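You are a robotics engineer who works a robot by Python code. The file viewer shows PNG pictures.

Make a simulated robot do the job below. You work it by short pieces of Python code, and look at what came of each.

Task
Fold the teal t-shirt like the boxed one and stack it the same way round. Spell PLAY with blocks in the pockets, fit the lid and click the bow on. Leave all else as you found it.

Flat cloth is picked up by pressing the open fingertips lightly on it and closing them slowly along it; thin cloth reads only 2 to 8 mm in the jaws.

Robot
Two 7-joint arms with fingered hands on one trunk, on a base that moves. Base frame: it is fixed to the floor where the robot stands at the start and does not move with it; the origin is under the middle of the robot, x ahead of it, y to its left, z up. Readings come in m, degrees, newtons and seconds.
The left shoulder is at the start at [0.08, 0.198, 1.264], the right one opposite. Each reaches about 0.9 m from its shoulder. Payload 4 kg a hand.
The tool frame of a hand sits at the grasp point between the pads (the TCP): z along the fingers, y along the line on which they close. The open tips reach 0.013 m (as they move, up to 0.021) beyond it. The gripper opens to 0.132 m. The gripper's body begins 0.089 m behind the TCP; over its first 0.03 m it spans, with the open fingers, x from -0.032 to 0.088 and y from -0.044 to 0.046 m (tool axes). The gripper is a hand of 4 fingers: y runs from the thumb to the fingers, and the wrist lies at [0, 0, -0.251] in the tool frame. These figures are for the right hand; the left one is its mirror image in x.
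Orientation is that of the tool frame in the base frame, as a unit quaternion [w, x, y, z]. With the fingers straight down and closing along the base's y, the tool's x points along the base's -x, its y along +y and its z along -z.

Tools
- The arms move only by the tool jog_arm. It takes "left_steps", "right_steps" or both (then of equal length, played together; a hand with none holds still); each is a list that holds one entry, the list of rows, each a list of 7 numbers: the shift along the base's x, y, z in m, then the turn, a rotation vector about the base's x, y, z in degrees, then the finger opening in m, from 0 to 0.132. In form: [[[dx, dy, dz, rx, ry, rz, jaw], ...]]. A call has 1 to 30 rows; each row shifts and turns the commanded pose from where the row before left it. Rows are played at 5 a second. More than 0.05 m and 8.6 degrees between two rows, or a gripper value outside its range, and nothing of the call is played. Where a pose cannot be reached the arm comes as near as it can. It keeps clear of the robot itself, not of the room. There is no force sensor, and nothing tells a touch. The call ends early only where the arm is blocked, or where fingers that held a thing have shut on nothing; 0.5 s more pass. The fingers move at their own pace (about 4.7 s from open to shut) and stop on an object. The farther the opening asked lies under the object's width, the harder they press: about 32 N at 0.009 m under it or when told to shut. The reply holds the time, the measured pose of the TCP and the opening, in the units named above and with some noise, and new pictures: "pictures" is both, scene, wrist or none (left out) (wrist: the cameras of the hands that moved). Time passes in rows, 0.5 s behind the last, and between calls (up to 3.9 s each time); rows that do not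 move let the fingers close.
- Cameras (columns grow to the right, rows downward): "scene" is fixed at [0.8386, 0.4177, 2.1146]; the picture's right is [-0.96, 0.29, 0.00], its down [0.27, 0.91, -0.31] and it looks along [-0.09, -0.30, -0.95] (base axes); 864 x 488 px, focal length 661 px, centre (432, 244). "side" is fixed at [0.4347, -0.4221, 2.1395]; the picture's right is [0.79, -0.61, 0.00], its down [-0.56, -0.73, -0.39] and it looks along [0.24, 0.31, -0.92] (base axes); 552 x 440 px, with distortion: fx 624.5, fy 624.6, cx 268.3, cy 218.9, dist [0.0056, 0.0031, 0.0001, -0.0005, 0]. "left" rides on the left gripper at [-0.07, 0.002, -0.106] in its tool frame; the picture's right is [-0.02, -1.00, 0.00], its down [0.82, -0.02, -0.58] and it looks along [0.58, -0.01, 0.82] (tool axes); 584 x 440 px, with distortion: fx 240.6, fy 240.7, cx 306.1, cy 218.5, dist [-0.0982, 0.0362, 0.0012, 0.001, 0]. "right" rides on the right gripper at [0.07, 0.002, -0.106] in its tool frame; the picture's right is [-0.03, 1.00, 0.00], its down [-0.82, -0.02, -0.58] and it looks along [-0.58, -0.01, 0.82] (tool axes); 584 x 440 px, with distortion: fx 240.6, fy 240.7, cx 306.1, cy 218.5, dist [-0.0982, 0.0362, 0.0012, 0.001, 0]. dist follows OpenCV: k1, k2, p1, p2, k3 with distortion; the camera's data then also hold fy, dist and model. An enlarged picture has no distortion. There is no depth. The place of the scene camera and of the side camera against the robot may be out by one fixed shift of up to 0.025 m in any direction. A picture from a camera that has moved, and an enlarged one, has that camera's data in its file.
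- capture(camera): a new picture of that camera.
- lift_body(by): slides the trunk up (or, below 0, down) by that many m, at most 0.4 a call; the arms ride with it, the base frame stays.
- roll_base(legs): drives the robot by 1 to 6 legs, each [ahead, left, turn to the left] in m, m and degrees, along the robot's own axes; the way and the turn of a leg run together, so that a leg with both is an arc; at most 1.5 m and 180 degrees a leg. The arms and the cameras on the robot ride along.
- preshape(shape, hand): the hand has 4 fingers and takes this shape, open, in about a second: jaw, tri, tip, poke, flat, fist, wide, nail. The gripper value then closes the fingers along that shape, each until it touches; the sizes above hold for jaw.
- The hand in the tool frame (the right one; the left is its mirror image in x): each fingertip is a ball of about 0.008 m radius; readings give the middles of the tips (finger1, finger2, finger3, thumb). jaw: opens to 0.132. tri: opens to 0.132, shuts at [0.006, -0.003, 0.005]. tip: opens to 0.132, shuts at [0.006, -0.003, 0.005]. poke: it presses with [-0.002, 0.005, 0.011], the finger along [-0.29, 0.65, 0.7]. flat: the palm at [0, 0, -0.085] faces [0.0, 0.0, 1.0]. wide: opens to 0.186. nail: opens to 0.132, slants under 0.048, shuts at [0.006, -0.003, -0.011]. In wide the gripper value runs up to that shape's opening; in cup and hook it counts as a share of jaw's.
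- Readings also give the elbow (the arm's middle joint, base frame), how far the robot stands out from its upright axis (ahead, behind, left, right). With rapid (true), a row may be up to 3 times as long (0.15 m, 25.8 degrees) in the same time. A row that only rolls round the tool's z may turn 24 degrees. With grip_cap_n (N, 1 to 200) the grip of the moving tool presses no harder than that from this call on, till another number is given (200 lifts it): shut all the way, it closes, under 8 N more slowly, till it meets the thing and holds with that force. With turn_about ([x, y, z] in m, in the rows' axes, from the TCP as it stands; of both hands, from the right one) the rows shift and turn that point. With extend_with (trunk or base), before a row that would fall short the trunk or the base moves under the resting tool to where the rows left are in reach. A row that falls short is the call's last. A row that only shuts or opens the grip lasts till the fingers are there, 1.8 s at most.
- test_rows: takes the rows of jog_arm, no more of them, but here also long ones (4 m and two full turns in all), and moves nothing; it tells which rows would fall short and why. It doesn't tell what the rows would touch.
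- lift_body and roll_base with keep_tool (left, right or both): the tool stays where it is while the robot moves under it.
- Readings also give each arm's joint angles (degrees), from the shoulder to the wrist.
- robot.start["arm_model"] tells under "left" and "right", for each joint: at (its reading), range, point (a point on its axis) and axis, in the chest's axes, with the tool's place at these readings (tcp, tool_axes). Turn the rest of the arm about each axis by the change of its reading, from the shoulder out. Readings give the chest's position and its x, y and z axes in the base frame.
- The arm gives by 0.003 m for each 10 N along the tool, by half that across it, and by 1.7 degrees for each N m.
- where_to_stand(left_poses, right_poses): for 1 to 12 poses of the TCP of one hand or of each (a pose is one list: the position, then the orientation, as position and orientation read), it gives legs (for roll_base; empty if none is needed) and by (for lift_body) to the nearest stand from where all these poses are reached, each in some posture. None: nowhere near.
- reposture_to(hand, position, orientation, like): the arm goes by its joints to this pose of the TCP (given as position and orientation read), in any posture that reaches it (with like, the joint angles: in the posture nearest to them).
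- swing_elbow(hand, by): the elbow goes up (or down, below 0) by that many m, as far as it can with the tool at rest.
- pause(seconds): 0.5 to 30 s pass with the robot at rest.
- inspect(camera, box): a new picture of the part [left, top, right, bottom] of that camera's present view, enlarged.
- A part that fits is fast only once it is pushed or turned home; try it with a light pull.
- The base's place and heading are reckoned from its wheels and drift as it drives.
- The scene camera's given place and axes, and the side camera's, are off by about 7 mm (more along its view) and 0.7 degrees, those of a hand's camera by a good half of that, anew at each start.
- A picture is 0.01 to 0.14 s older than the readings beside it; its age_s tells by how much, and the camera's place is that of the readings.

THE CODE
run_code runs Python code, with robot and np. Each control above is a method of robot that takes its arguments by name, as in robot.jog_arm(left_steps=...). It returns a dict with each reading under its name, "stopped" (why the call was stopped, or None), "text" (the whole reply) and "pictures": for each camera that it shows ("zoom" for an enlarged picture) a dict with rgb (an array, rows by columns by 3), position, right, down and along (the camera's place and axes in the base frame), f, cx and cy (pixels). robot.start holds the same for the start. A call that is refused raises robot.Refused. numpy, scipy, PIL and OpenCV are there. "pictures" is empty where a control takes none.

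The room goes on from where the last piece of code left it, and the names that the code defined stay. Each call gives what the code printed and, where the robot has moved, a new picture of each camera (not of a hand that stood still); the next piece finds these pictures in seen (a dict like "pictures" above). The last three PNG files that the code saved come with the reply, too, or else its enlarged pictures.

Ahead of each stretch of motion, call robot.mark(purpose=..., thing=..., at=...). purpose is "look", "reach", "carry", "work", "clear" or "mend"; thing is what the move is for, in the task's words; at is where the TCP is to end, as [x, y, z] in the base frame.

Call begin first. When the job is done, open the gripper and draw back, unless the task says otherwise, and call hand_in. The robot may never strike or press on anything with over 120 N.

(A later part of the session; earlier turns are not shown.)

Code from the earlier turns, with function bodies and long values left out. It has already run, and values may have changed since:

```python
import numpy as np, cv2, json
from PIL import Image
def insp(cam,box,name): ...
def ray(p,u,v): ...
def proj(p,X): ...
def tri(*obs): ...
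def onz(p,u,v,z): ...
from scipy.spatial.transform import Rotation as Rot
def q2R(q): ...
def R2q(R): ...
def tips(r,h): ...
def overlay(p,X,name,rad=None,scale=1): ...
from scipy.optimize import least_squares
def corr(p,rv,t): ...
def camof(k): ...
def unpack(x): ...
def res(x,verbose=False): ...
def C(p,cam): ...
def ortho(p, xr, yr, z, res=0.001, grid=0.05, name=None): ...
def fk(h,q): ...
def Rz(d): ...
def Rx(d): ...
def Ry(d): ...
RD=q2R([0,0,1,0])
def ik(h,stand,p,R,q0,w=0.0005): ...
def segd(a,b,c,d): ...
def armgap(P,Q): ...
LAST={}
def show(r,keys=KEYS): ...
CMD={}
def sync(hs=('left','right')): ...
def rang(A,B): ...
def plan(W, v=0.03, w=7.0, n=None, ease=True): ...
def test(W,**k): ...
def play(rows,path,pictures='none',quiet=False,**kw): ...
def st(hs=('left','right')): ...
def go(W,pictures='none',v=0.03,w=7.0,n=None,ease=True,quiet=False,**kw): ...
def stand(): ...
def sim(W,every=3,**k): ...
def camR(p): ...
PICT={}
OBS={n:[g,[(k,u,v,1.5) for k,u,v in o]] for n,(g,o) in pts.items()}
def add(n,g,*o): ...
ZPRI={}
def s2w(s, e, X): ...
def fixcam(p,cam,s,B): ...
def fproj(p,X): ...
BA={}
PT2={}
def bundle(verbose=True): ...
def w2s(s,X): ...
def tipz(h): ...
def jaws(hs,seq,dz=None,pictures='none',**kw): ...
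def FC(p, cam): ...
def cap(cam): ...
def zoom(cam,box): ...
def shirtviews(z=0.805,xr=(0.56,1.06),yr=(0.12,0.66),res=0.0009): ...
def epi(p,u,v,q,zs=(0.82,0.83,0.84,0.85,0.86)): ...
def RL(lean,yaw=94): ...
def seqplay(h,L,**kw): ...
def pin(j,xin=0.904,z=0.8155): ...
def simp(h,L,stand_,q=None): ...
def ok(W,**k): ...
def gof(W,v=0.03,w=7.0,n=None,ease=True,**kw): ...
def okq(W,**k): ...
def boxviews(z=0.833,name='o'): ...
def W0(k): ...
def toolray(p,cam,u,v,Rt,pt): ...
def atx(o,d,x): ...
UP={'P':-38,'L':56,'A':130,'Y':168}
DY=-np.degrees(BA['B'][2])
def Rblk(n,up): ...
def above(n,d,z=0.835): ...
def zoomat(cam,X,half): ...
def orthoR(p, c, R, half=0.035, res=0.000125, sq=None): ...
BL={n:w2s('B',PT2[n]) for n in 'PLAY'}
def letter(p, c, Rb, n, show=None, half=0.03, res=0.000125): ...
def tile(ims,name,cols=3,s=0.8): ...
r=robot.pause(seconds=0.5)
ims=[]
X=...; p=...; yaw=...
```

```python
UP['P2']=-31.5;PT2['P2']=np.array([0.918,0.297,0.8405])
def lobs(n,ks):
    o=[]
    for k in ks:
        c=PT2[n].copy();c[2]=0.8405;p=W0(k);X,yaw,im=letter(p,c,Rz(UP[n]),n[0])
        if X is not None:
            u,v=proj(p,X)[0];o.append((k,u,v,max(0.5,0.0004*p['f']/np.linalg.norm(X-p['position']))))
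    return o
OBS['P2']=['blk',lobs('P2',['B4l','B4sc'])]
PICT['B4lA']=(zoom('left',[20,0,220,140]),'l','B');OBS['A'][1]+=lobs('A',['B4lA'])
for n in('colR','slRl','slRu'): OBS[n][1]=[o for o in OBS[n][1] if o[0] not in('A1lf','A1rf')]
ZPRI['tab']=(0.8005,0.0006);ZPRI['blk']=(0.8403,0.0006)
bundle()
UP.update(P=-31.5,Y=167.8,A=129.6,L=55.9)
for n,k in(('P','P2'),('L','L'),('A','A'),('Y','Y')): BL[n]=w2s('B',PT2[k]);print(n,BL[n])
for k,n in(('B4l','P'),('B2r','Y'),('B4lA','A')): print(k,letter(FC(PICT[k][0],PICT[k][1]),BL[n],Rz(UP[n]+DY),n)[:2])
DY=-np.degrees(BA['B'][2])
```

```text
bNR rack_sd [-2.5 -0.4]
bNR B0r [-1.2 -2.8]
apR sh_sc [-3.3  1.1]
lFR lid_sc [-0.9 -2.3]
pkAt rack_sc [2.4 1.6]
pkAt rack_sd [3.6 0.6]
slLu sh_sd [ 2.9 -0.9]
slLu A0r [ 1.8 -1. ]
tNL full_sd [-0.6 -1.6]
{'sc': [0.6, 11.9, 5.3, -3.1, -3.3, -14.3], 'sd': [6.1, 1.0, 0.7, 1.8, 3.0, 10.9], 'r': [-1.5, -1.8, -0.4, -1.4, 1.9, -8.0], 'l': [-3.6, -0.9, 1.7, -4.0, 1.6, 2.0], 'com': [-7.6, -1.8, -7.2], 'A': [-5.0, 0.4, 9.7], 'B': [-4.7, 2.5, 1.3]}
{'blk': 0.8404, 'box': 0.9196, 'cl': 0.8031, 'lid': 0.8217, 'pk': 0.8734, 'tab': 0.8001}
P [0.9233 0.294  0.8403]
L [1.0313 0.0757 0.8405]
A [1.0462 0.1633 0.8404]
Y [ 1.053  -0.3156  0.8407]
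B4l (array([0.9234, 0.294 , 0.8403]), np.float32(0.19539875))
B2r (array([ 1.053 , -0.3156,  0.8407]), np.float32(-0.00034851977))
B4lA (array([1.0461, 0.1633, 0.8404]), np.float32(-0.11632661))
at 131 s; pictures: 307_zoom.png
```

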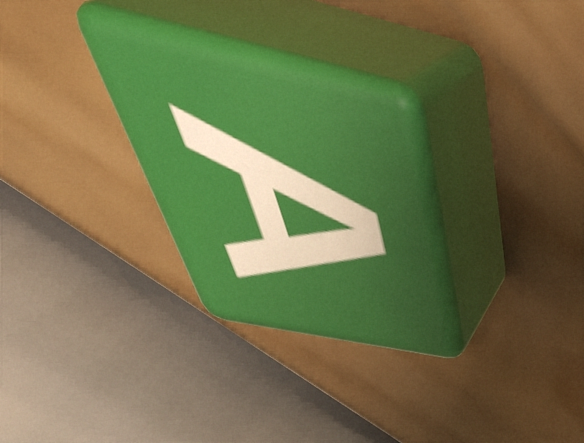

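```python
GR={'P':('left',10,0,270),'L':('left',8,0,90),'A':('left',10,0,90),'Y':('right',10,0,-90)}
def grasp(n,d=0.0):
    R=Rblk(n,UP[n]);c=BL[n].copy();c[2]=0.8403-0.0068-0.028*np.tan(np.radians(GR[n][1]));return c-R[:,2]*0.005+[0,0,d]
sync()
robot.mark(purpose='reach',thing='P and Y blocks',at=grasp('P').round(3).tolist())
W={'left':[((grasp('P',0.04)+CMD['left'][0])/2+[0,0,0.004],Rz(-35)@Ry(8)@Rx(6)@Rz(270)@RD,0.054),(grasp('P',0.03),Rblk('P',UP['P']),0.054),(grasp('P'),None,0.054)],
'right':[((grasp('Y',0.04)+CMD['right'][0])/2+[0.005,0,0],Rz(UP['Y'])@Ry(12)@Rz(-90)@RD,0.052),(grasp('Y',0.03),Rblk('Y',UP['Y']),0.051),(grasp('Y'),None,0.051)]}
r=gof(W,v=0.018)
def check(h,n,c,Rb,name=None):
    p=FC(zoomat(h,c,110),h[0]);X,yaw,im=letter(p,c,Rb,n,half=0.04)
    for t in tips(LAST,h):
        o,d=p['position'],t-p['position'];k=((c-o)@Rb[:,2])/(d@Rb[:,2]);q=Rb.T@(o+k*d-c)
        cv2.circle(im,(int((0.04-q[1])/0.000125),int((0.04-q[0])/0.000125)),int(0.008*k/0.000125),(255,255,0),1)
    return X,yaw,im,p
ims=[]
for h,n in(('left','P'),('right','Y')):
    X,yaw,im,p=check(h,n,BL[n],Rz(UP[n]+DY));ims.append(im);print(n,X,yaw,((tips(LAST,h)-X)@Rz(UP[n]+DY+yaw)*1000).round(1))
tile(ims,'o',2,0.9)
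```

```text
t 133.5 left [0.924  0.2932 0.833 ] err mm [-0.1 -0.3 -0.5] deg 0.3 w 0.0542 q [10.2, 16.6, 22.1, 55.7, 128.0, 126.9, 92.1] elb [0.656, 0.214, 1.095]
t 133.5 right [ 1.0519 -0.315   0.8331] err mm [-0.3  0.4 -0.4] deg 0.5 w 0.0522 q [10.0, 28.4, 22.4, 35.4, 152.3, 91.0, -24.1] elb [0.709, -0.253, 1.139]
P [0.9233 0.2942 0.8403] 0.28073066 [[ 34.5 -19.3 -18.4]
 [ 34.6  17.3 -18.2]
 [-34.7  17.   -6.3]
 [-33.7 -17.3  -5.6]]
Y [ 1.0531 -0.3159  0.8407] -0.07961572 [[ 33.1  17.8 -17.5]
 [ 34.2 -17.9 -18. ]
 [-32.7 -18.9  -6.6]
 [-34.6  17.3  -7.1]]
at 134 s; pictures: scene, right, left, side, o.png
```

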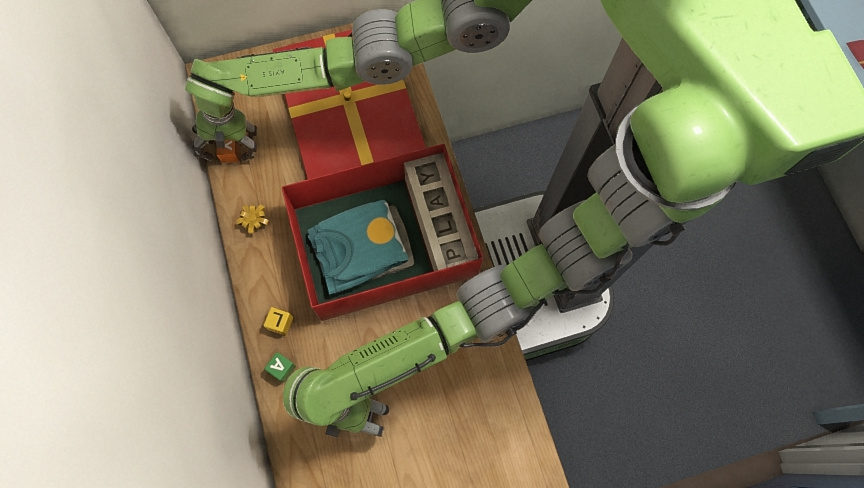

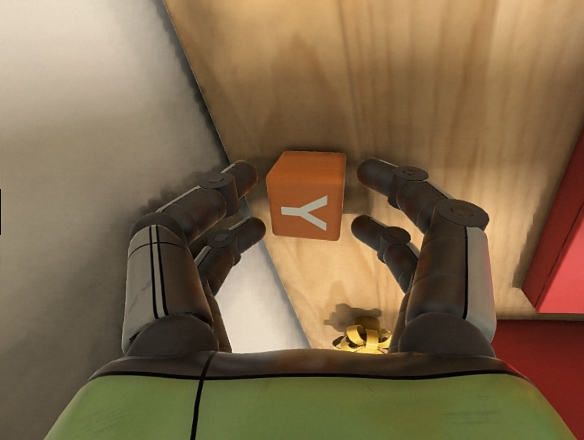

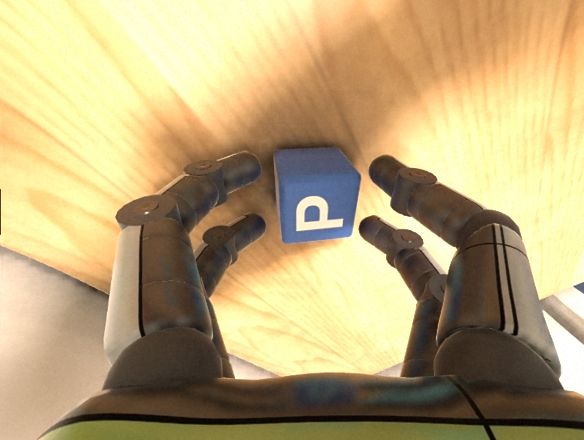

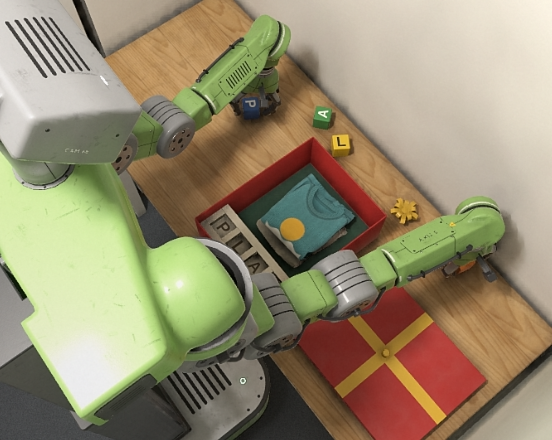

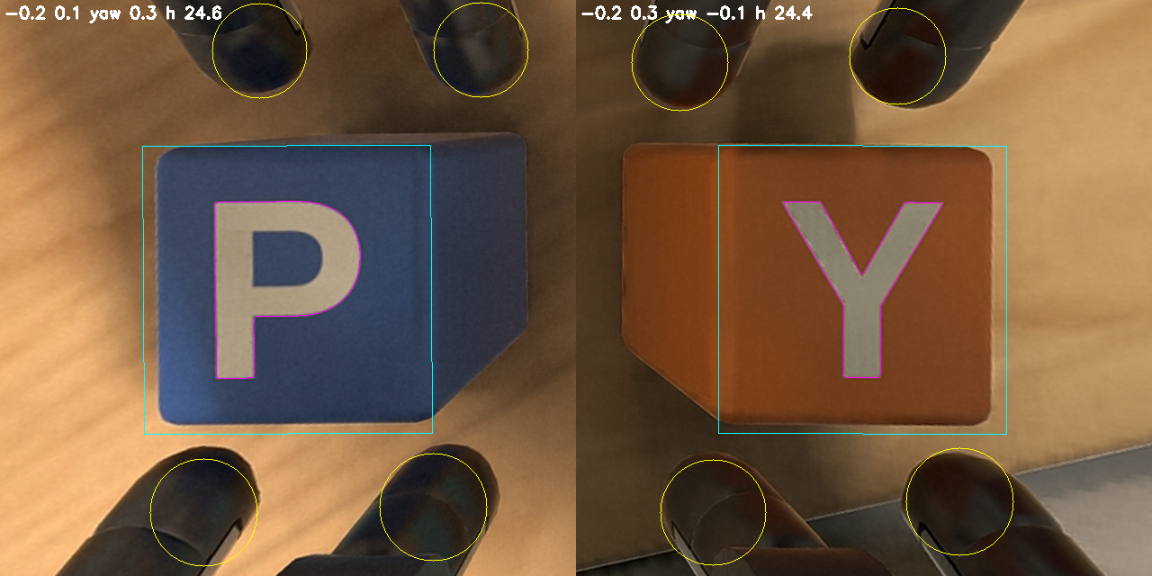

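```python
r=jaws(('left','right'),[0.0],grip_cap_n=15)
print(LAST['left_fingertips'],LAST['right_fingertips'])
HOLD={}
def hold(h,n,c,Rb):
    X,yaw,im,p=check(h,n,c,Rb);Rt=q2R(LAST[h+'_orientation']);pt=np.array(LAST[h+'_position'])
    HOLD[h]=(n,Rt.T@(X-pt),Rt.T@Rb@Rz(yaw));print(n,X,round(float(yaw),2),'tips',((tips(LAST,h)-X)@Rb@Rz(yaw)*1000).round(1).tolist());return im
def held(h):
    Rt=q2R(LAST[h+'_orientation']);return np.array(LAST[h+'_position'])+Rt@HOLD[h][1],Rt@HOLD[h][2]
ims=[hold(h,n,BL[n],Rz(UP[n]+DY)) for h,n in(('left','P'),('right','Y'))]
tile(ims,'o',2,0.9)
```

```text
t 135.1 left [0.9239 0.2934 0.8332] err mm [-0.2 -0.1 -0.3] deg 0.3 w 0.0364 q [10.2, 16.5, 22.1, 55.8, 127.9, 127.0, 92.0] elb [0.656, 0.214, 1.095]
t 135.1 right [ 1.0522 -0.3153  0.8331] err mm [ 0.   0.1 -0.4] deg 0.5 w 0.0364 q [10.0, 28.5, 22.3, 35.3, 152.3, 90.9, -24.1] elb [0.71, -0.254, 1.139]
[[-0.0181, 0.0269, 0.0046], [0.0181, 0.0266, 0.005], [0.0182, -0.0251, 0.004], [-0.0178, -0.0235, 0.0052]] [[0.0181, 0.0275, 0.0052], [-0.018, 0.026, 0.0052], [-0.0181, -0.0249, 0.006], [0.0181, -0.0243, 0.0046]]
P [0.925  0.2936 0.8403] -0.09 tips [[24.9, -18.7, -16.4], [24.4, 17.5, -16.6], [-26.3, 17.4, -6.5], [-24.8, -18.6, -8.1]]
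Y [ 1.0523 -0.315   0.8407] -0.23 tips [[26.3, 18.5, -17.3], [24.8, -17.6, -17.2], [-25.5, -17.8, -9.4], [-24.7, 18.4, -7.9]]
at 135 s; pictures: scene, right, left, side, o.png
```

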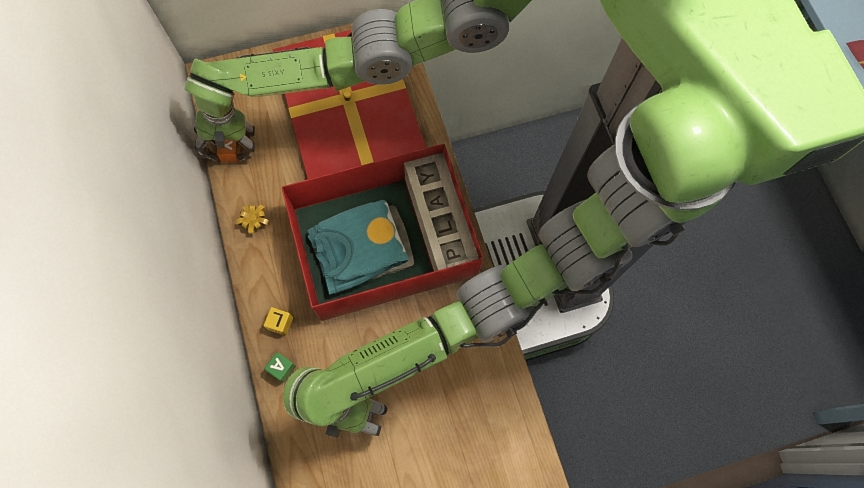

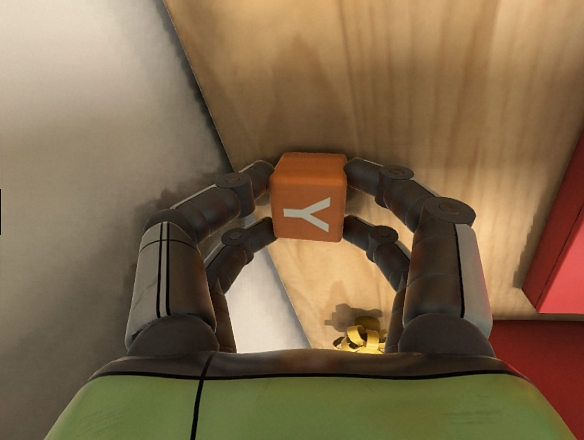

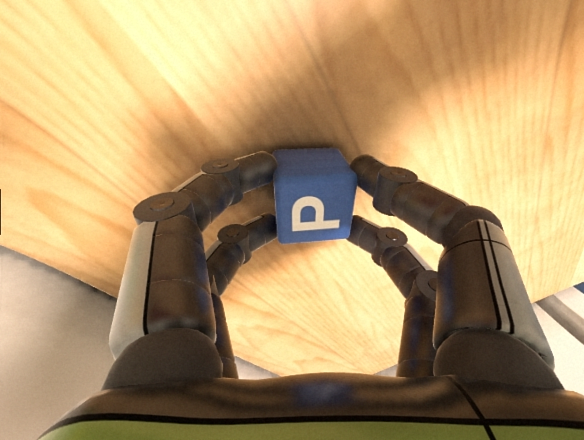

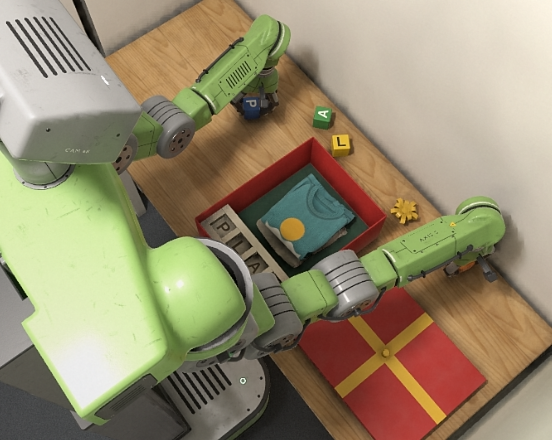

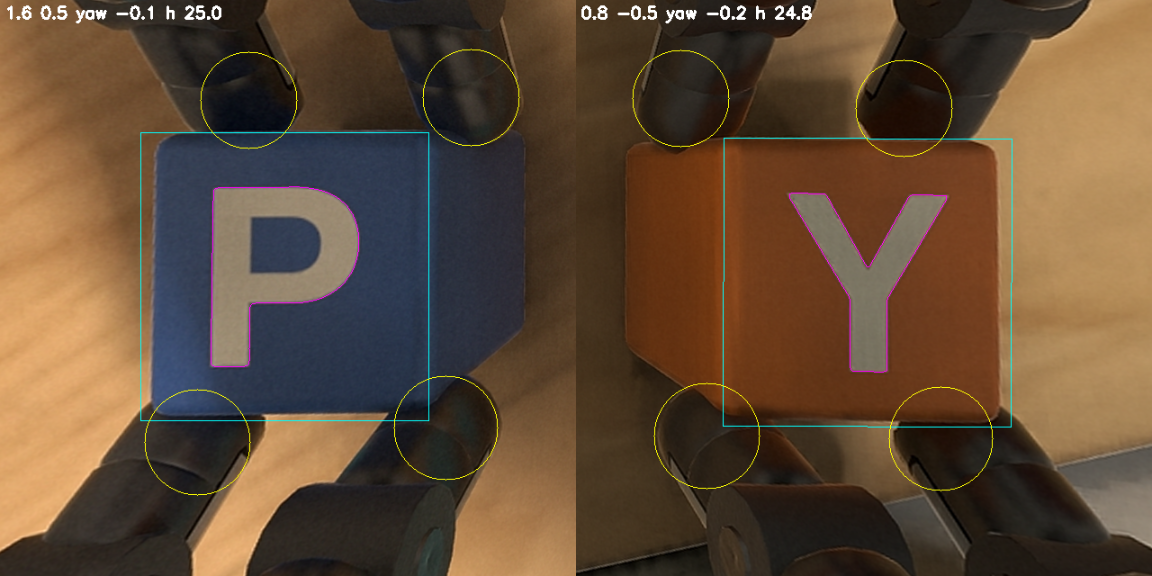

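```python
from scipy.ndimage import map_coordinates
def lmask(im,n,core):
    f=cv2.GaussianBlur(im,(0,0),1.0).astype(np.float32)+1
    g={'L':-(f[...,0]+f[...,1]),'P':f[...,0]/f[...,2],'A':f[...,2]/f[...,1],'Y':f[...,2]/f[...,0]}[n]
    return g
def template(n,k,c,up):
    p=W0(k);X,yaw,_=letter(p,c,Rz(up),n);Rb=Rz(up+yaw);res=0.0000625;half=0.016
    q=dict(p);q['position']=Rb.T@(p['position']-X)
    for a in('right','down','along'): q[a]=Rb.T@p[a]
    im=ortho(q,(-half,half),(-half,half),0,res,0);g=cv2.GaussianBlur(im.astype(np.float32),(0,0),2).sum(2)*(-1 if n=='L' else 1)
    th=(np.percentile(g,92)+np.percentile(g,35))/2;N,lab,stt,cen=cv2.connectedComponentsWithStats((g>th).astype(np.uint8));i=1+np.argmax(stt[1:,4])
    P=[];Nn=[]
    for cs in cv2.findContours((lab==i).astype(np.uint8),cv2.RETR_LIST,cv2.CHAIN_APPROX_NONE)[0]:
        cs=cs[:,0].astype(float)
        if len(cs)<60: continue
        U=np.c_[half-cs[:,1]*res,half-cs[:,0]*res,np.zeros(len(cs))]
        t1=np.roll(U,-10,0)-U;t0=U-np.roll(U,10,0);t1/=np.linalg.norm(t1,axis=1)[:,None]+1e-9;t0/=np.linalg.norm(t0,axis=1)[:,None]+1e-9
        good=((t0*t1).sum(1)>0.93)&(np.arange(len(U))%10==0);P.append(U[good]);Nn.append((t0+t1)[good]/2)
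    return np.vstack(P),np.vstack(Nn)
TPL={'P':template('P','B1l',PT2['P'],-38.8),'Y':template('Y','B2r',PT2['Y'],167.8),'A':template('A','B4lA',PT2['A'],129.6),'L':template('L','bl_sd',PT2['L'],55.9)}
def vproj(p,X):
    c=(X-p['position'])@camR(p);return np.c_[c[:,0]/c[:,2]*p['f']+p['cx'],c[:,1]/c[:,2]*p['f']+p['cy']]
SZ,RR=0.0396,0.0032
def silh(p,X,R):
    # points and tangents on the outline of the rounded cube (block frame, origin at the top's middle)
    o=R.T@(p['position']-X);h=SZ/2-RR;P=[];T=[]
    for ax in range(3):
        a,b=[i for i in range(3) if i!=ax]
        for sa in(-1,1):
            for sb in(-1,1):
                for t in np.linspace(-0.85,0.85,14):
                    c=np.zeros(3);c[ax]=t*h;c[a]=sa*h;c[b]=sb*h;c[2]-=SZ/2;e=np.zeros(3);e[ax]=1
                    nn=np.cross(c-o,e);nn/=np.linalg.norm(nn)
                    for s in(1,-1):
                        if s*nn[a]*sa>0 and s*nn[b]*sb>0: P.append(c+s*nn*RR);T.append(e)
    return np.array(P),np.array(T)
def edge(img,uv,nr,rad):
    s=np.arange(-rad,rad+0.01,0.5);Q=uv[:,None]+nr[:,None]*s[None,:,None]
    V=np.stack([map_coordinates(img[...,c],[Q[...,1],Q[...,0]],order=1,mode='nearest') for c in range(3)],-1)
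    G=np.linalg.norm(V[:,2:]-V[:,:-2],axis=2);G*=np.exp(-(s[1:-1]/(1.2*rad))**2)[None]
    i=G.argmax(1);return s[1:-1][i],G.max(1),V
def fitblock(p,X,R,n,occ=None,rads=(14,8,4,3)):
    img=cv2.GaussianBlur(np.sqrt(p['rgb'].astype(np.float32)),(0,0),1.0)
    for rad in rads:
        P1,T1=TPL[n];P2,T2=silh(p,X,R)
        if occ is not None:
            uv=vproj(p,X+P2@R.T);keep=np.ones(len(P2),bool)
            for a,b in occ:
                for t in np.linspace(0,1,6):
                    c=a+(b-a)*t;keep&=np.linalg.norm(uv-vproj(p,c[None]),axis=1)>0.0105*p['f']/((c-p['position'])@p['along'])
            P2,T2=P2[keep],T2[keep]
        P=np.vstack([P1,P2]);T=np.vstack([T1,T2]);w=np.r_[np.ones(len(P1))*0.6,np.ones(len(P2))]
        uv=vproj(p,X+P@R.T);t=vproj(p,X+(P+T*1e-3)@R.T)-uv;t/=np.linalg.norm(t,axis=1)[:,None];nr=np.c_[-t[:,1],t[:,0]]
        s,g,_=edge(img,uv,nr,rad);tg=uv+nr*s[:,None]
        def f(x): return np.r_[((vproj(p,X+x[3:]+P@(Rot.from_rotvec(x[:3]).as_matrix()@R).T)-tg)*nr).sum(1)*w,x[:3]/0.05]
        x=least_squares(f,np.zeros(6),loss='soft_l1',f_scale=0.7,x_scale=[.01]*3+[.001]*3).x
        X=X+x[3:];R=Rot.from_rotvec(x[:3]).as_matrix()@R
    im=p['rgb'].copy()
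    for u,v in vproj(p,X+P@R.T): cv2.circle(im,(int(round(u)),int(round(v))),1,(255,0,255),-1)
    return X,R,im,np.median(np.abs(f(x)))
def occl(h):
    Rt=q2R(LAST[h+'_orientation']);return [(t,t+Rt@np.array([0,np.sign(f[1])*0.016,-0.0165])) for t,f in zip(tips(LAST,h),LAST[h+'_fingertips'])]
def refit(h):
    X,R=held(h);n=HOLD[h][0];p=FC(zoomat(h,X-R[:,2]*0.01,75),h[0]);X,R,im,e=fitblock(p,X,R,n,occl(h))
    Rt=q2R(LAST[h+'_orientation']);HOLD[h]=(n,Rt.T@(X-np.array(LAST[h+'_position'])),Rt.T@R)
    up=np.degrees(np.arctan2(R[1,0],R[0,0]))
    print(n,'top',X,'bottom',X-R[:,2]*SZ,'up %.1f'%up,'tilt in block axes',np.degrees(Rz(up).T@R[:,2])[:2].round(1),'res %.2f'%e);return im
tile([refit('left'),refit('right')],'o',2,1)
```

```text
P top [0.9249 0.2925 0.8415] bottom [0.9239 0.2933 0.802 ] up -30.7 tilt in block axes [ 1.9 -0.3] res 0.09
Y top [ 1.052  -0.3154  0.8417] bottom [ 1.0522 -0.3159  0.8021] up 167.7 tilt in block axes [ 0.6 -0.6] res 0.30
at 135 s; pictures: o.png
```

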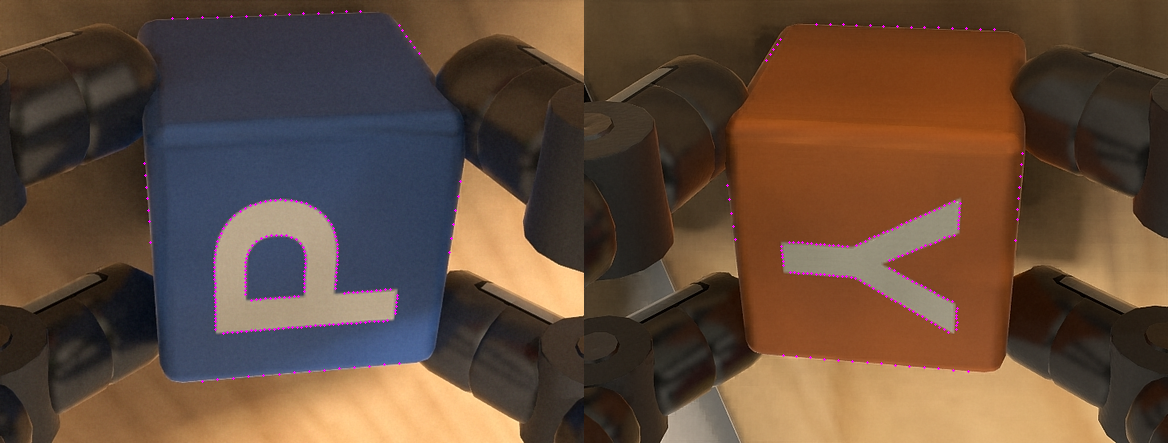

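```python
RACK=dict(c=w2s('B',[0.6663,-0.0285,0.887]),yaw=DY+0.2)
IDX={'P':1.5,'L':0.5,'A':-0.5,'Y':-1.5}
def pocket(n): return RACK['c']+Rz(RACK['yaw'])@np.array([0,IDX[n]*0.057,0])
def tcp_for(h,Xb,Rb):
    Rt=Rb@HOLD[h][2].T;return np.array(Xb)-Rt@HOLD[h][1],Rt
def over(h,dz,off=(0,0,0),turn=0):  # block bottom dz above the rack top
    p,R=tcp_for(h,pocket(HOLD[h][0])+[0,0,dz+SZ]+np.array(off),Rz(RACK['yaw']+turn));return (p,R,0)
XP,_=held('left');XY,_=held('right')
def bw(h,X,up): p,R=tcp_for(h,X,Rz(up));return (p,R,0)
W={'left':[(CMD['left'][0]+[-0.004,-0.002,0.03],None,0),bw('left',[0.82,0.205,0.965],-18),bw('left',[0.72,0.11,0.982],-6),over('left',0.042,(0.004,0.003,0)),over('left',0.022)],
'right':[(CMD['right'][0]+[-0.006,0,0.03],None,0),bw('right',[0.975,-0.305,0.935],135),bw('right',[0.91,-0.29,0.965],105),bw('right',[0.865,-0.28,0.975],85),bw('right',[0.85,-0.275,0.975],78)]}
sim(W);print(okq(W))
```

```text
0 l [ 10.  17.  22.  55. 128. 127.  92.] e0.000/0.0 elb[0.66 0.21 1.1 ] r [ 10.  28.  22.  36. 153.  91. -24.] e0.000/0.0 elb[ 0.71 -0.25  1.14] gap 0.285
3 l [ 10.   9.  36.  58. 118. 142.  84.] e0.000/0.0 elb[0.65 0.21 1.1 ] r [ 10.  20.  33.  43. 146. 104. -24.] e0.000/0.0 elb[ 0.69 -0.25  1.13] gap 0.285
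6 l [  5. -13.  63.  59. 106. 159.  80.] e0.000/0.0 elb[0.59 0.19 1.12] r [  9.   9.  43.  51. 137. 116. -13.] e0.000/0.0 elb[ 0.66 -0.24  1.12] gap 0.285
9 l [ -1. -35.  83.  62. 104. 163.  90.] e0.000/0.0 elb[0.53 0.18 1.14] r [  8.   1.  50.  58. 128. 128.  -3.] e0.000/0.0 elb[ 0.64 -0.23  1.12] gap 0.285
12 l [-12. -53.  91.  72. 107. 163. 109.] e0.000/0.0 elb[0.48 0.18 1.15] r [  6.  -7.  56.  63. 119. 138.   8.] e0.000/0.0 elb[ 0.61 -0.23  1.12] gap 0.259
15 l [-26. -58.  86.  83. 110. 163. 130.] e0.000/0.0 elb[0.45 0.2  1.14] r [  5. -16.  64.  67. 109. 149.  19.] e0.000/0.0 elb[ 0.59 -0.22  1.12] gap 0.194
18 l [-30. -53.  74.  89. 114. 160. 140.] e0.000/0.0 elb[0.45 0.2  1.12] r [  4. -22.  68.  69. 103. 156.  27.] e0.000/0.0 elb[ 0.57 -0.22  1.12] gap 0.175
(18, 'OK')
at 135 s; pictures: scene, side
```

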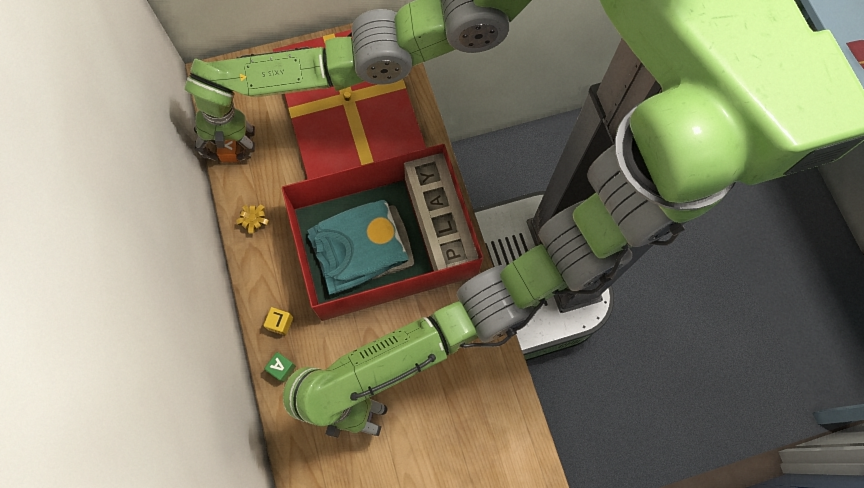

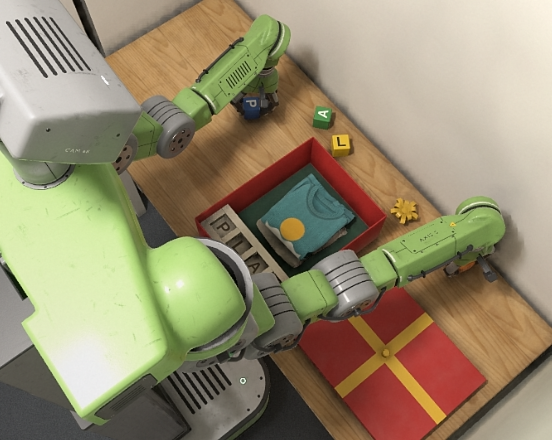

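```python
W={'left':[(CMD['left'][0]+[-0.004,-0.002,0.03],None,0),bw('left',[0.82,0.205,0.945],-18),bw('left',[0.725,0.125,0.974],-6),over('left',0.042,(0.004,0.003,0)),over('left',0.02)],
'right':[(CMD['right'][0]+[-0.008,0,0.025],None,0),bw('right',[0.995,-0.31,0.885],122),bw('right',[0.972,-0.305,0.89],78),bw('right',[0.955,-0.30,0.90],50),bw('right',[0.945,-0.295,0.905],42)]}
print(okq(W))
robot.mark(purpose='carry',thing='P block',at=over('left',-0.008)[0].round(3).tolist())
r=gof(W)
im=refit('left')
pl=FC(zoom('left',[150,0,470,260]),'l');PICT['B5l']=(zoom('left',[150,0,470,260]),'l','B')
o=ortho(pl,(0.61,0.73),(-0.17,0.11),0.887,0.00025,0.02,name='z2');tile([im],'z1',1,1)
```

```text
(22, 'OK')
t 140.0 left [0.6702 0.0537 0.9385] err mm [ 0.5 -0.7  0.3] deg 0.3 w 0.036 q [-29.8, -53.1, 74.1, 87.9, 116.5, 156.9, 142.9] elb [0.4431, 0.201, 1.123]
t 140.0 right [ 0.9447 -0.2959  0.8965] err mm [-0.4 -0.6  0.1] deg 0.2 w 0.0364 q [6.6, 14.5, 32.6, 55.1, 120.3, 138.1, 77.5] elb [0.668, -0.235, 1.117]
P top [0.6714 0.053  0.9468] bottom [0.6712 0.0532 0.9072] up 0.1 tilt in block axes [ 0.3 -0.3] res 0.25
at 140 s; pictures: scene, right, left, side, z2.png, z1.png
```

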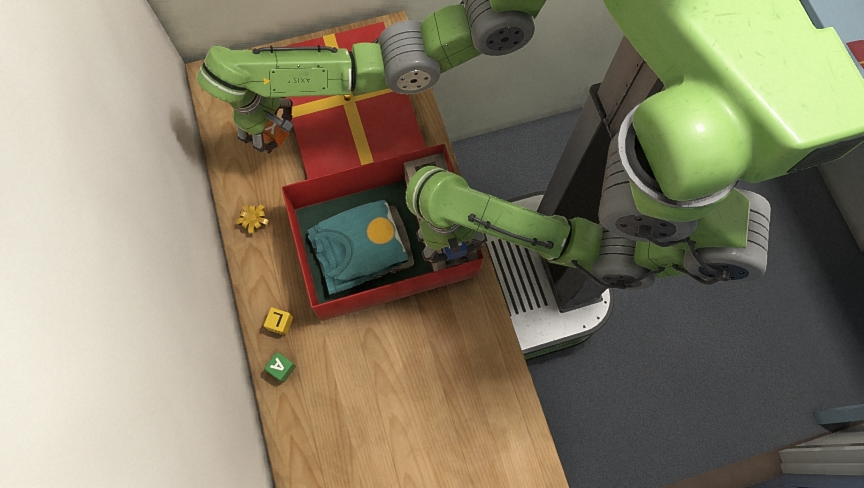

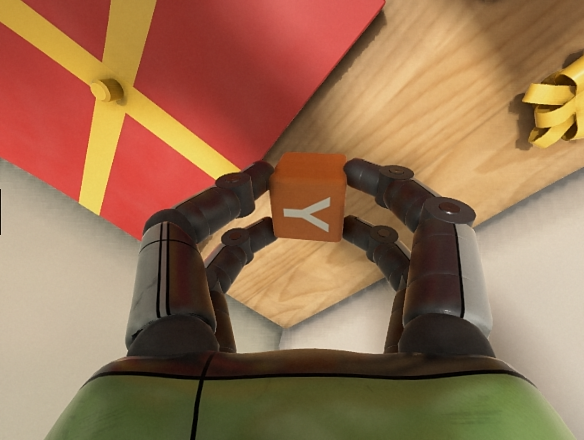

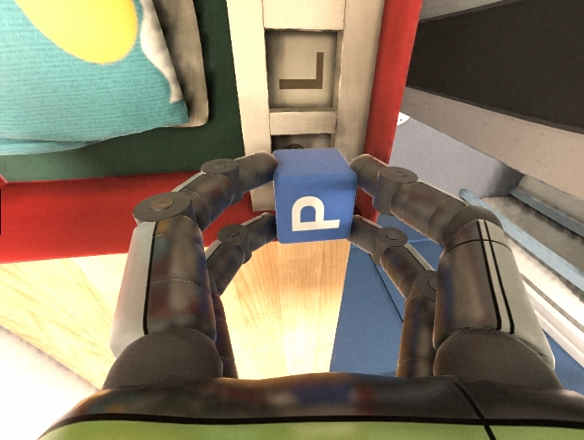

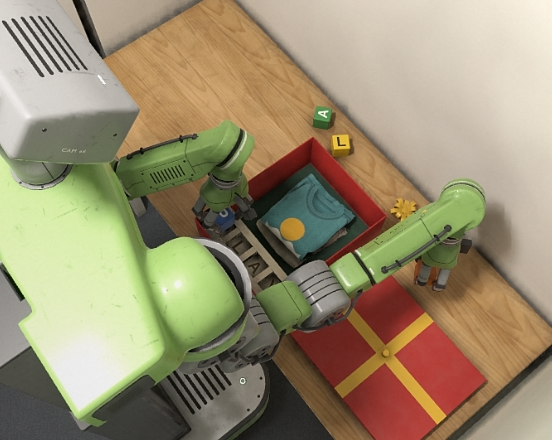

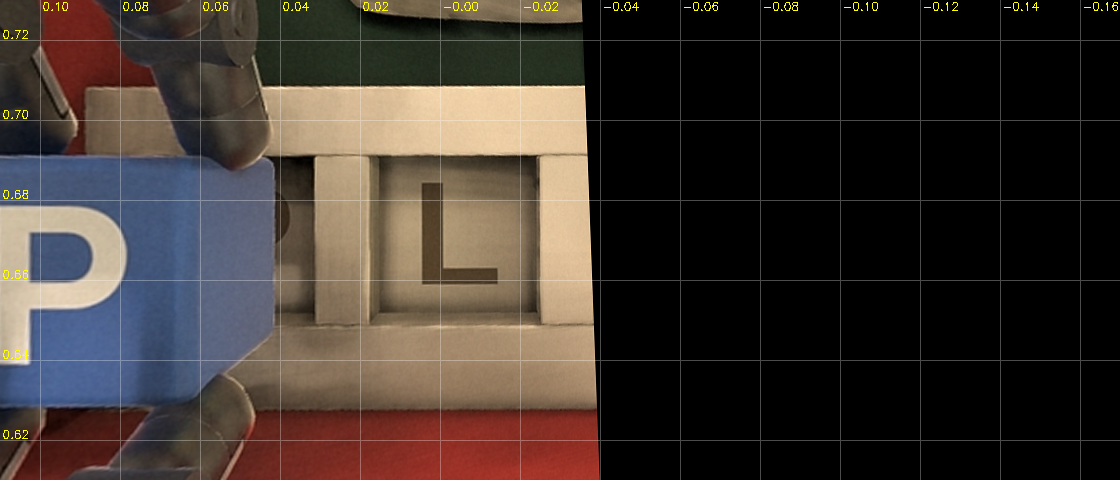

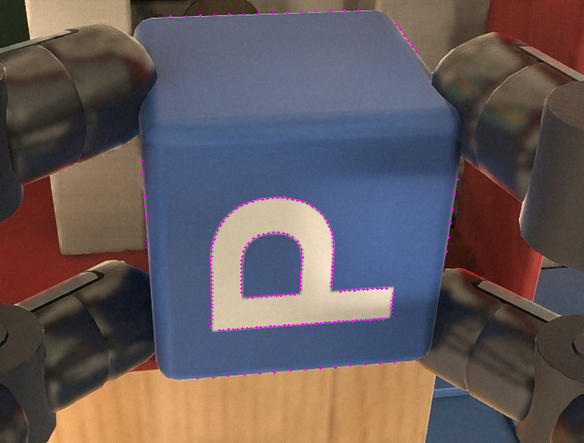

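```python
RACK['c']=np.array([0.6700,0.0532-1.5*0.057,0.885]);RACK['yaw']=0.1
def aim(h,tgt):  # command that brings the measured pose to tgt, with the present offset
    p,R,j=tgt;dp=CMD[h][0]-np.array(LAST[h+'_position']);dR=CMD[h][1]@q2R(LAST[h+'_orientation']).T
    return (p+dp,dR@R,j)
a,b=aim('left',over('left',0.006)),aim('left',over('left',-0.005))
r=gof({'left':[a,b]},v=0.006)
im=refit('left');tile([im],'z1',1,1);z=insp('left',[200,60,420,260],'z2');z=insp('side',[190,190,270,260],'z3')
```

```text
t 141.5 left [0.6687 0.0543 0.911 ] err mm [ 0.5 -0.3  0. ] deg 0.5 w 0.036 q [-29.8, -48.3, 64.4, 91.1, 120.8, 152.0, 147.1] elb [0.44, 0.203, 1.105]
P top [0.6698 0.0533 0.9197] bottom [0.6697 0.0536 0.8801] up 0.2 tilt in block axes [ 0.1 -0.4] res 0.04
at 141 s; pictures: scene, left, side, z1.png, z2.png, z3.png
```

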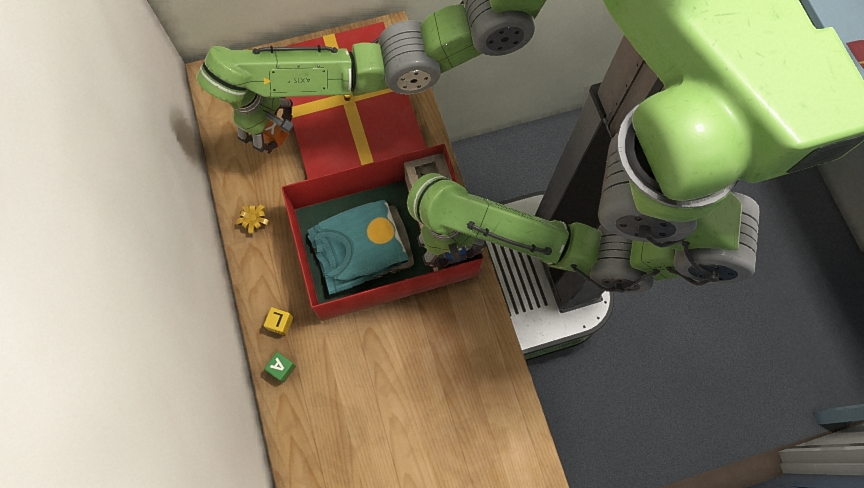

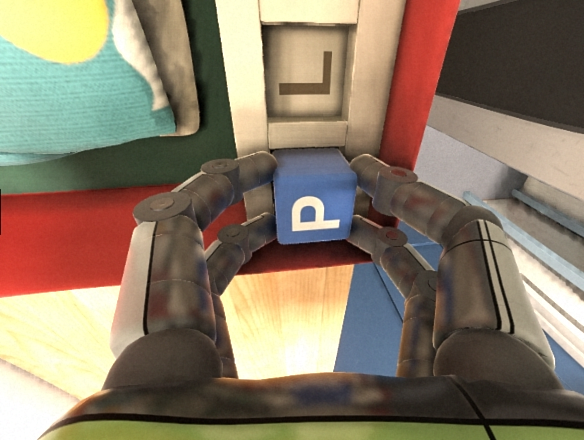

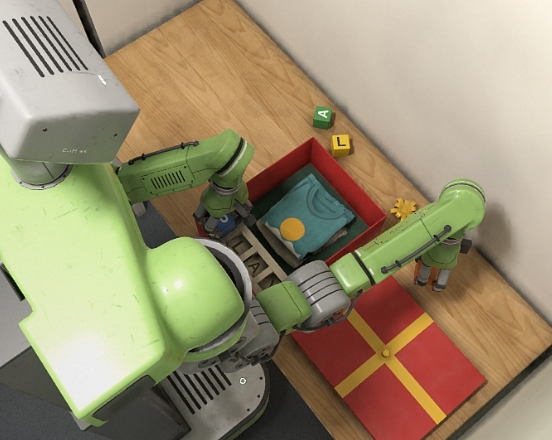

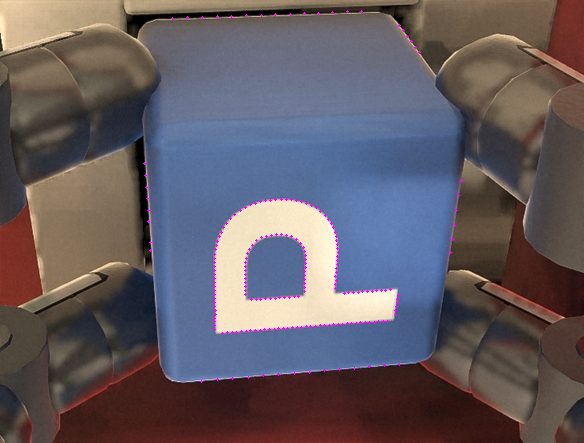

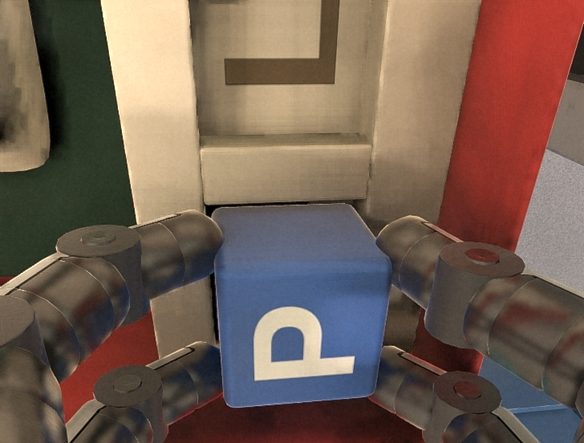

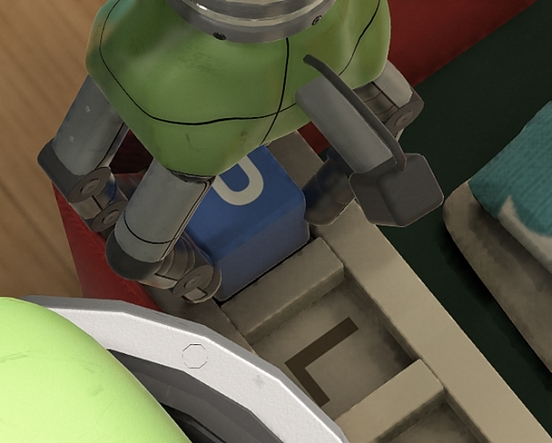

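```python
def release(h,n,lift=0.035):
    robot.mark(purpose='clear',thing=n+' block',at=(CMD[h][0]+[0.004,0,lift]).round(3).tolist())
    p=CMD[h][0].copy()
    L=[(p+[0.0012,0,0],None,0.045),(None,None,0.045),(p+[0.0015,0,0.008],None,0.045),(p+[0.002,0,0.02],None,0.048),(p+[0.004,0,lift],None,0.054)]
    return seqplay(h,L)
def seated(h,n):
    c=pocket(n)+[0,0,SZ-0.012];p=FC(zoomat(h,c,90),h[0]);X,R,im,e=fitblock(p,c,Rz(RACK['yaw']),n,occl(h),rads=(20,12,6,4,3))
    print(n,'top',X,'off mm',((X-c)*1000).round(1),'up %.1f'%np.degrees(np.arctan2(R[1,0],R[0,0])),'tilt',np.degrees(R[:2,2]).round(1),'res %.2f'%e);return im
r=release('left','P')
tile([seated('left','P')],'z1',1,1)
```

```text
t 142.9 left [0.6723 0.0543 0.9461] err mm [ 0.1 -0.3  0.1] deg 0.6 w 0.0528 q [-29.4, -53.8, 76.1, 87.3, 114.4, 159.2, 140.5] elb [0.445, 0.2, 1.127]
P top [0.6701 0.0534 0.9134] off mm [0.3 0.2 0.8] up 0.3 tilt [ 0.1 -1.3] res 0.28
at 143 s; pictures: scene, left, side, z1.png
```

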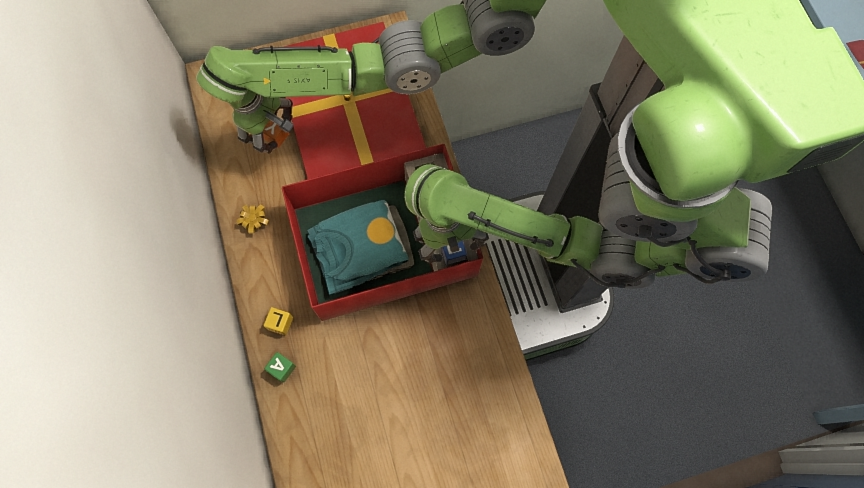

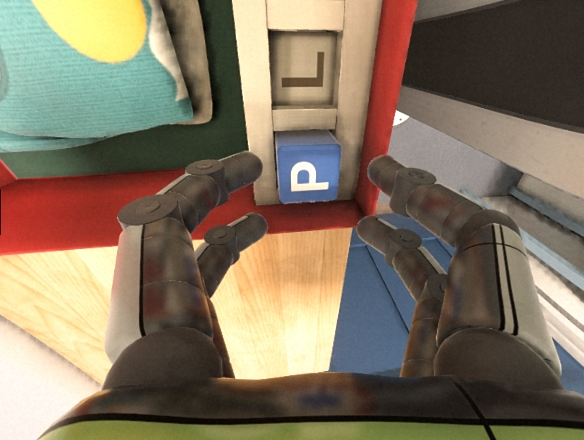

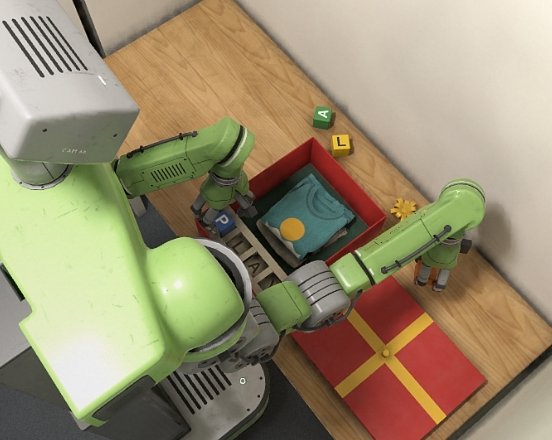

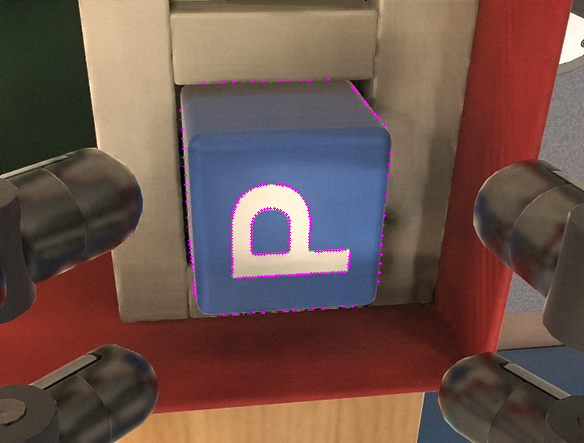

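```python
W={'left':[([0.72,0.085,0.958],Ry(6)@Rz(266)@RD,0.054),([0.85,0.135,0.958],Rz(250)@RD,0.054),([0.975,0.158,0.935],Rz(130)@Ry(6)@Rz(100)@RD,0.054),(grasp('A',0.045),Rblk('A',UP['A']),0.053),(grasp('A',0.028),None,0.053)],
'right':[bw('right',[0.90,-0.28,0.93],33),bw('right',[0.81,-0.24,0.965],19),bw('right',[0.725,-0.175,0.977],7),over('right',0.046,(0.005,-0.003,0)),over('right',0.02)]}
sim(W);print(okq(W))
```

```text
0 l [-29. -53.  75.  88. 115. 159. 140.] e0.000/0.0 elb[0.44 0.2  1.13] r [  7.  15.  32.  55. 120. 138.  78.] e0.000/0.0 elb[ 0.67 -0.23  1.12] gap 0.181
3 l [-20. -51.  82.  80. 115. 157. 129.] e0.000/0.0 elb[0.47 0.19 1.14] r [  6.   0.  48.  59. 110. 151.  77.] e0.000/0.0 elb[ 0.63 -0.23  1.11] gap 0.218
6 l [-11. -38.  80.  69. 119. 149. 116.] e0.000/0.0 elb[0.51 0.17 1.13] r [  4. -17.  66.  61. 102. 162.  77.] e0.000/0.0 elb[ 0.58 -0.22  1.12] gap 0.247
9 l [ -6. -21.  73.  59. 126. 141. 107.] e0.000/0.0 elb[0.57 0.17 1.14] r [  1. -35.  82.  62. 103. 163.  88.] e0.000/0.0 elb[ 0.53 -0.21  1.14] gap 0.254
12 l [ -2.  -1.  59.  48. 137. 129.  99.] e0.000/0.0 elb[0.64 0.18 1.14] r [ -6. -52.  89.  71. 106. 163. 104.] e0.000/0.0 elb[ 0.48 -0.21  1.15] gap 0.252
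15 l [  1.  20.  39.  36. 151. 110.  97.] e0.000/0.0 elb[0.7  0.19 1.16] r [-18. -60.  86.  83. 109. 163. 124.] e0.000/0.0 elb[ 0.44 -0.23  1.15] gap 0.209
18 l [  1.  27.  29.  32. 158.  99.  97.] e0.000/0.0 elb[0.71 0.19 1.15] r [-23. -55.  72.  91. 113. 160. 134.] e0.000/0.0 elb[ 0.43 -0.23  1.12] gap 0.195
(18, 'OK')
at 143 s; pictures: scene, side
```

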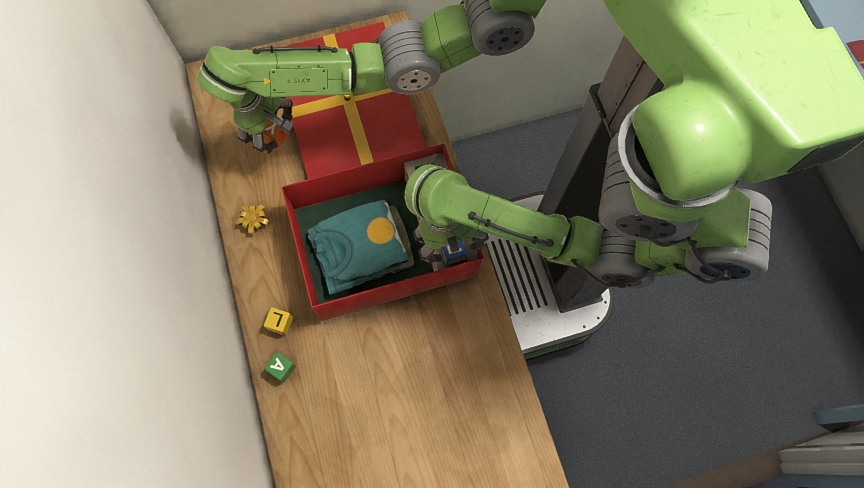

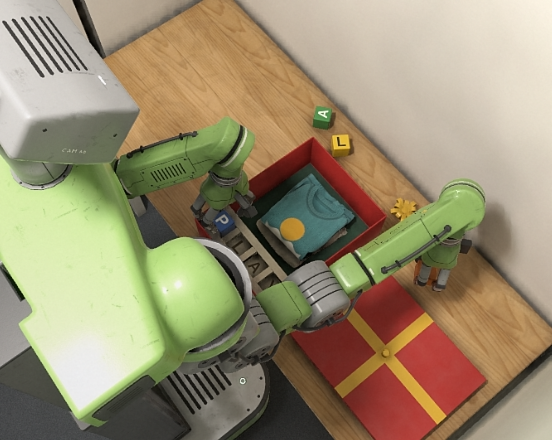

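```python
GR['A']=('left',8,0,90)
W['left'][3]=(grasp('A',0.045),Rblk('A',UP['A']),0.053);W['left'][4]=(grasp('A',0.028),None,0.053)
robot.mark(purpose='carry',thing='Y block',at=over('right',-0.005)[0].round(3).tolist())
r=gof(W)
X,yaw,im1,p=check('left','A',BL['A'],Rz(UP['A']+DY));print('A',X,yaw)
im2=refit('right');PICT['B6r']=(zoom('right',[150,0,470,260]),'r','B')
o=ortho(FC(PICT['B6r'][0],'r'),(0.61,0.73),(-0.17,0.0),0.885,0.00015,0.02,name='z2');Image.fromarray(np.hstack([cv2.resize(im1,(443,443)),im2])).save('z1.png')
```

```text
t 146.8 left [1.0459 0.1637 0.8614] err mm [ 0.2 -0.1 -1.1] deg 0.7 w 0.0536 q [0.6, 27.2, 30.3, 30.9, 155.2, 99.7, 98.1] elb [0.716, 0.184, 1.157]
t 146.8 right [ 0.67   -0.1175  0.9367] err mm [-0.   0.6  0.7] deg 0.3 w 0.0364 q [-22.7, -54.2, 71.7, 92.0, 110.6, 163.0, 131.4] elb [0.432, -0.234, 1.118]
A [1.0463 0.1629 0.8404] -0.21591885
Y top [ 0.6689 -0.1214  0.9419] bottom [ 0.67   -0.1131  0.9032] up 2.4 tilt in block axes [ -2.  -11.9] res 0.59
at 147 s; pictures: scene, right, left, side, z2.png, z1.png
```

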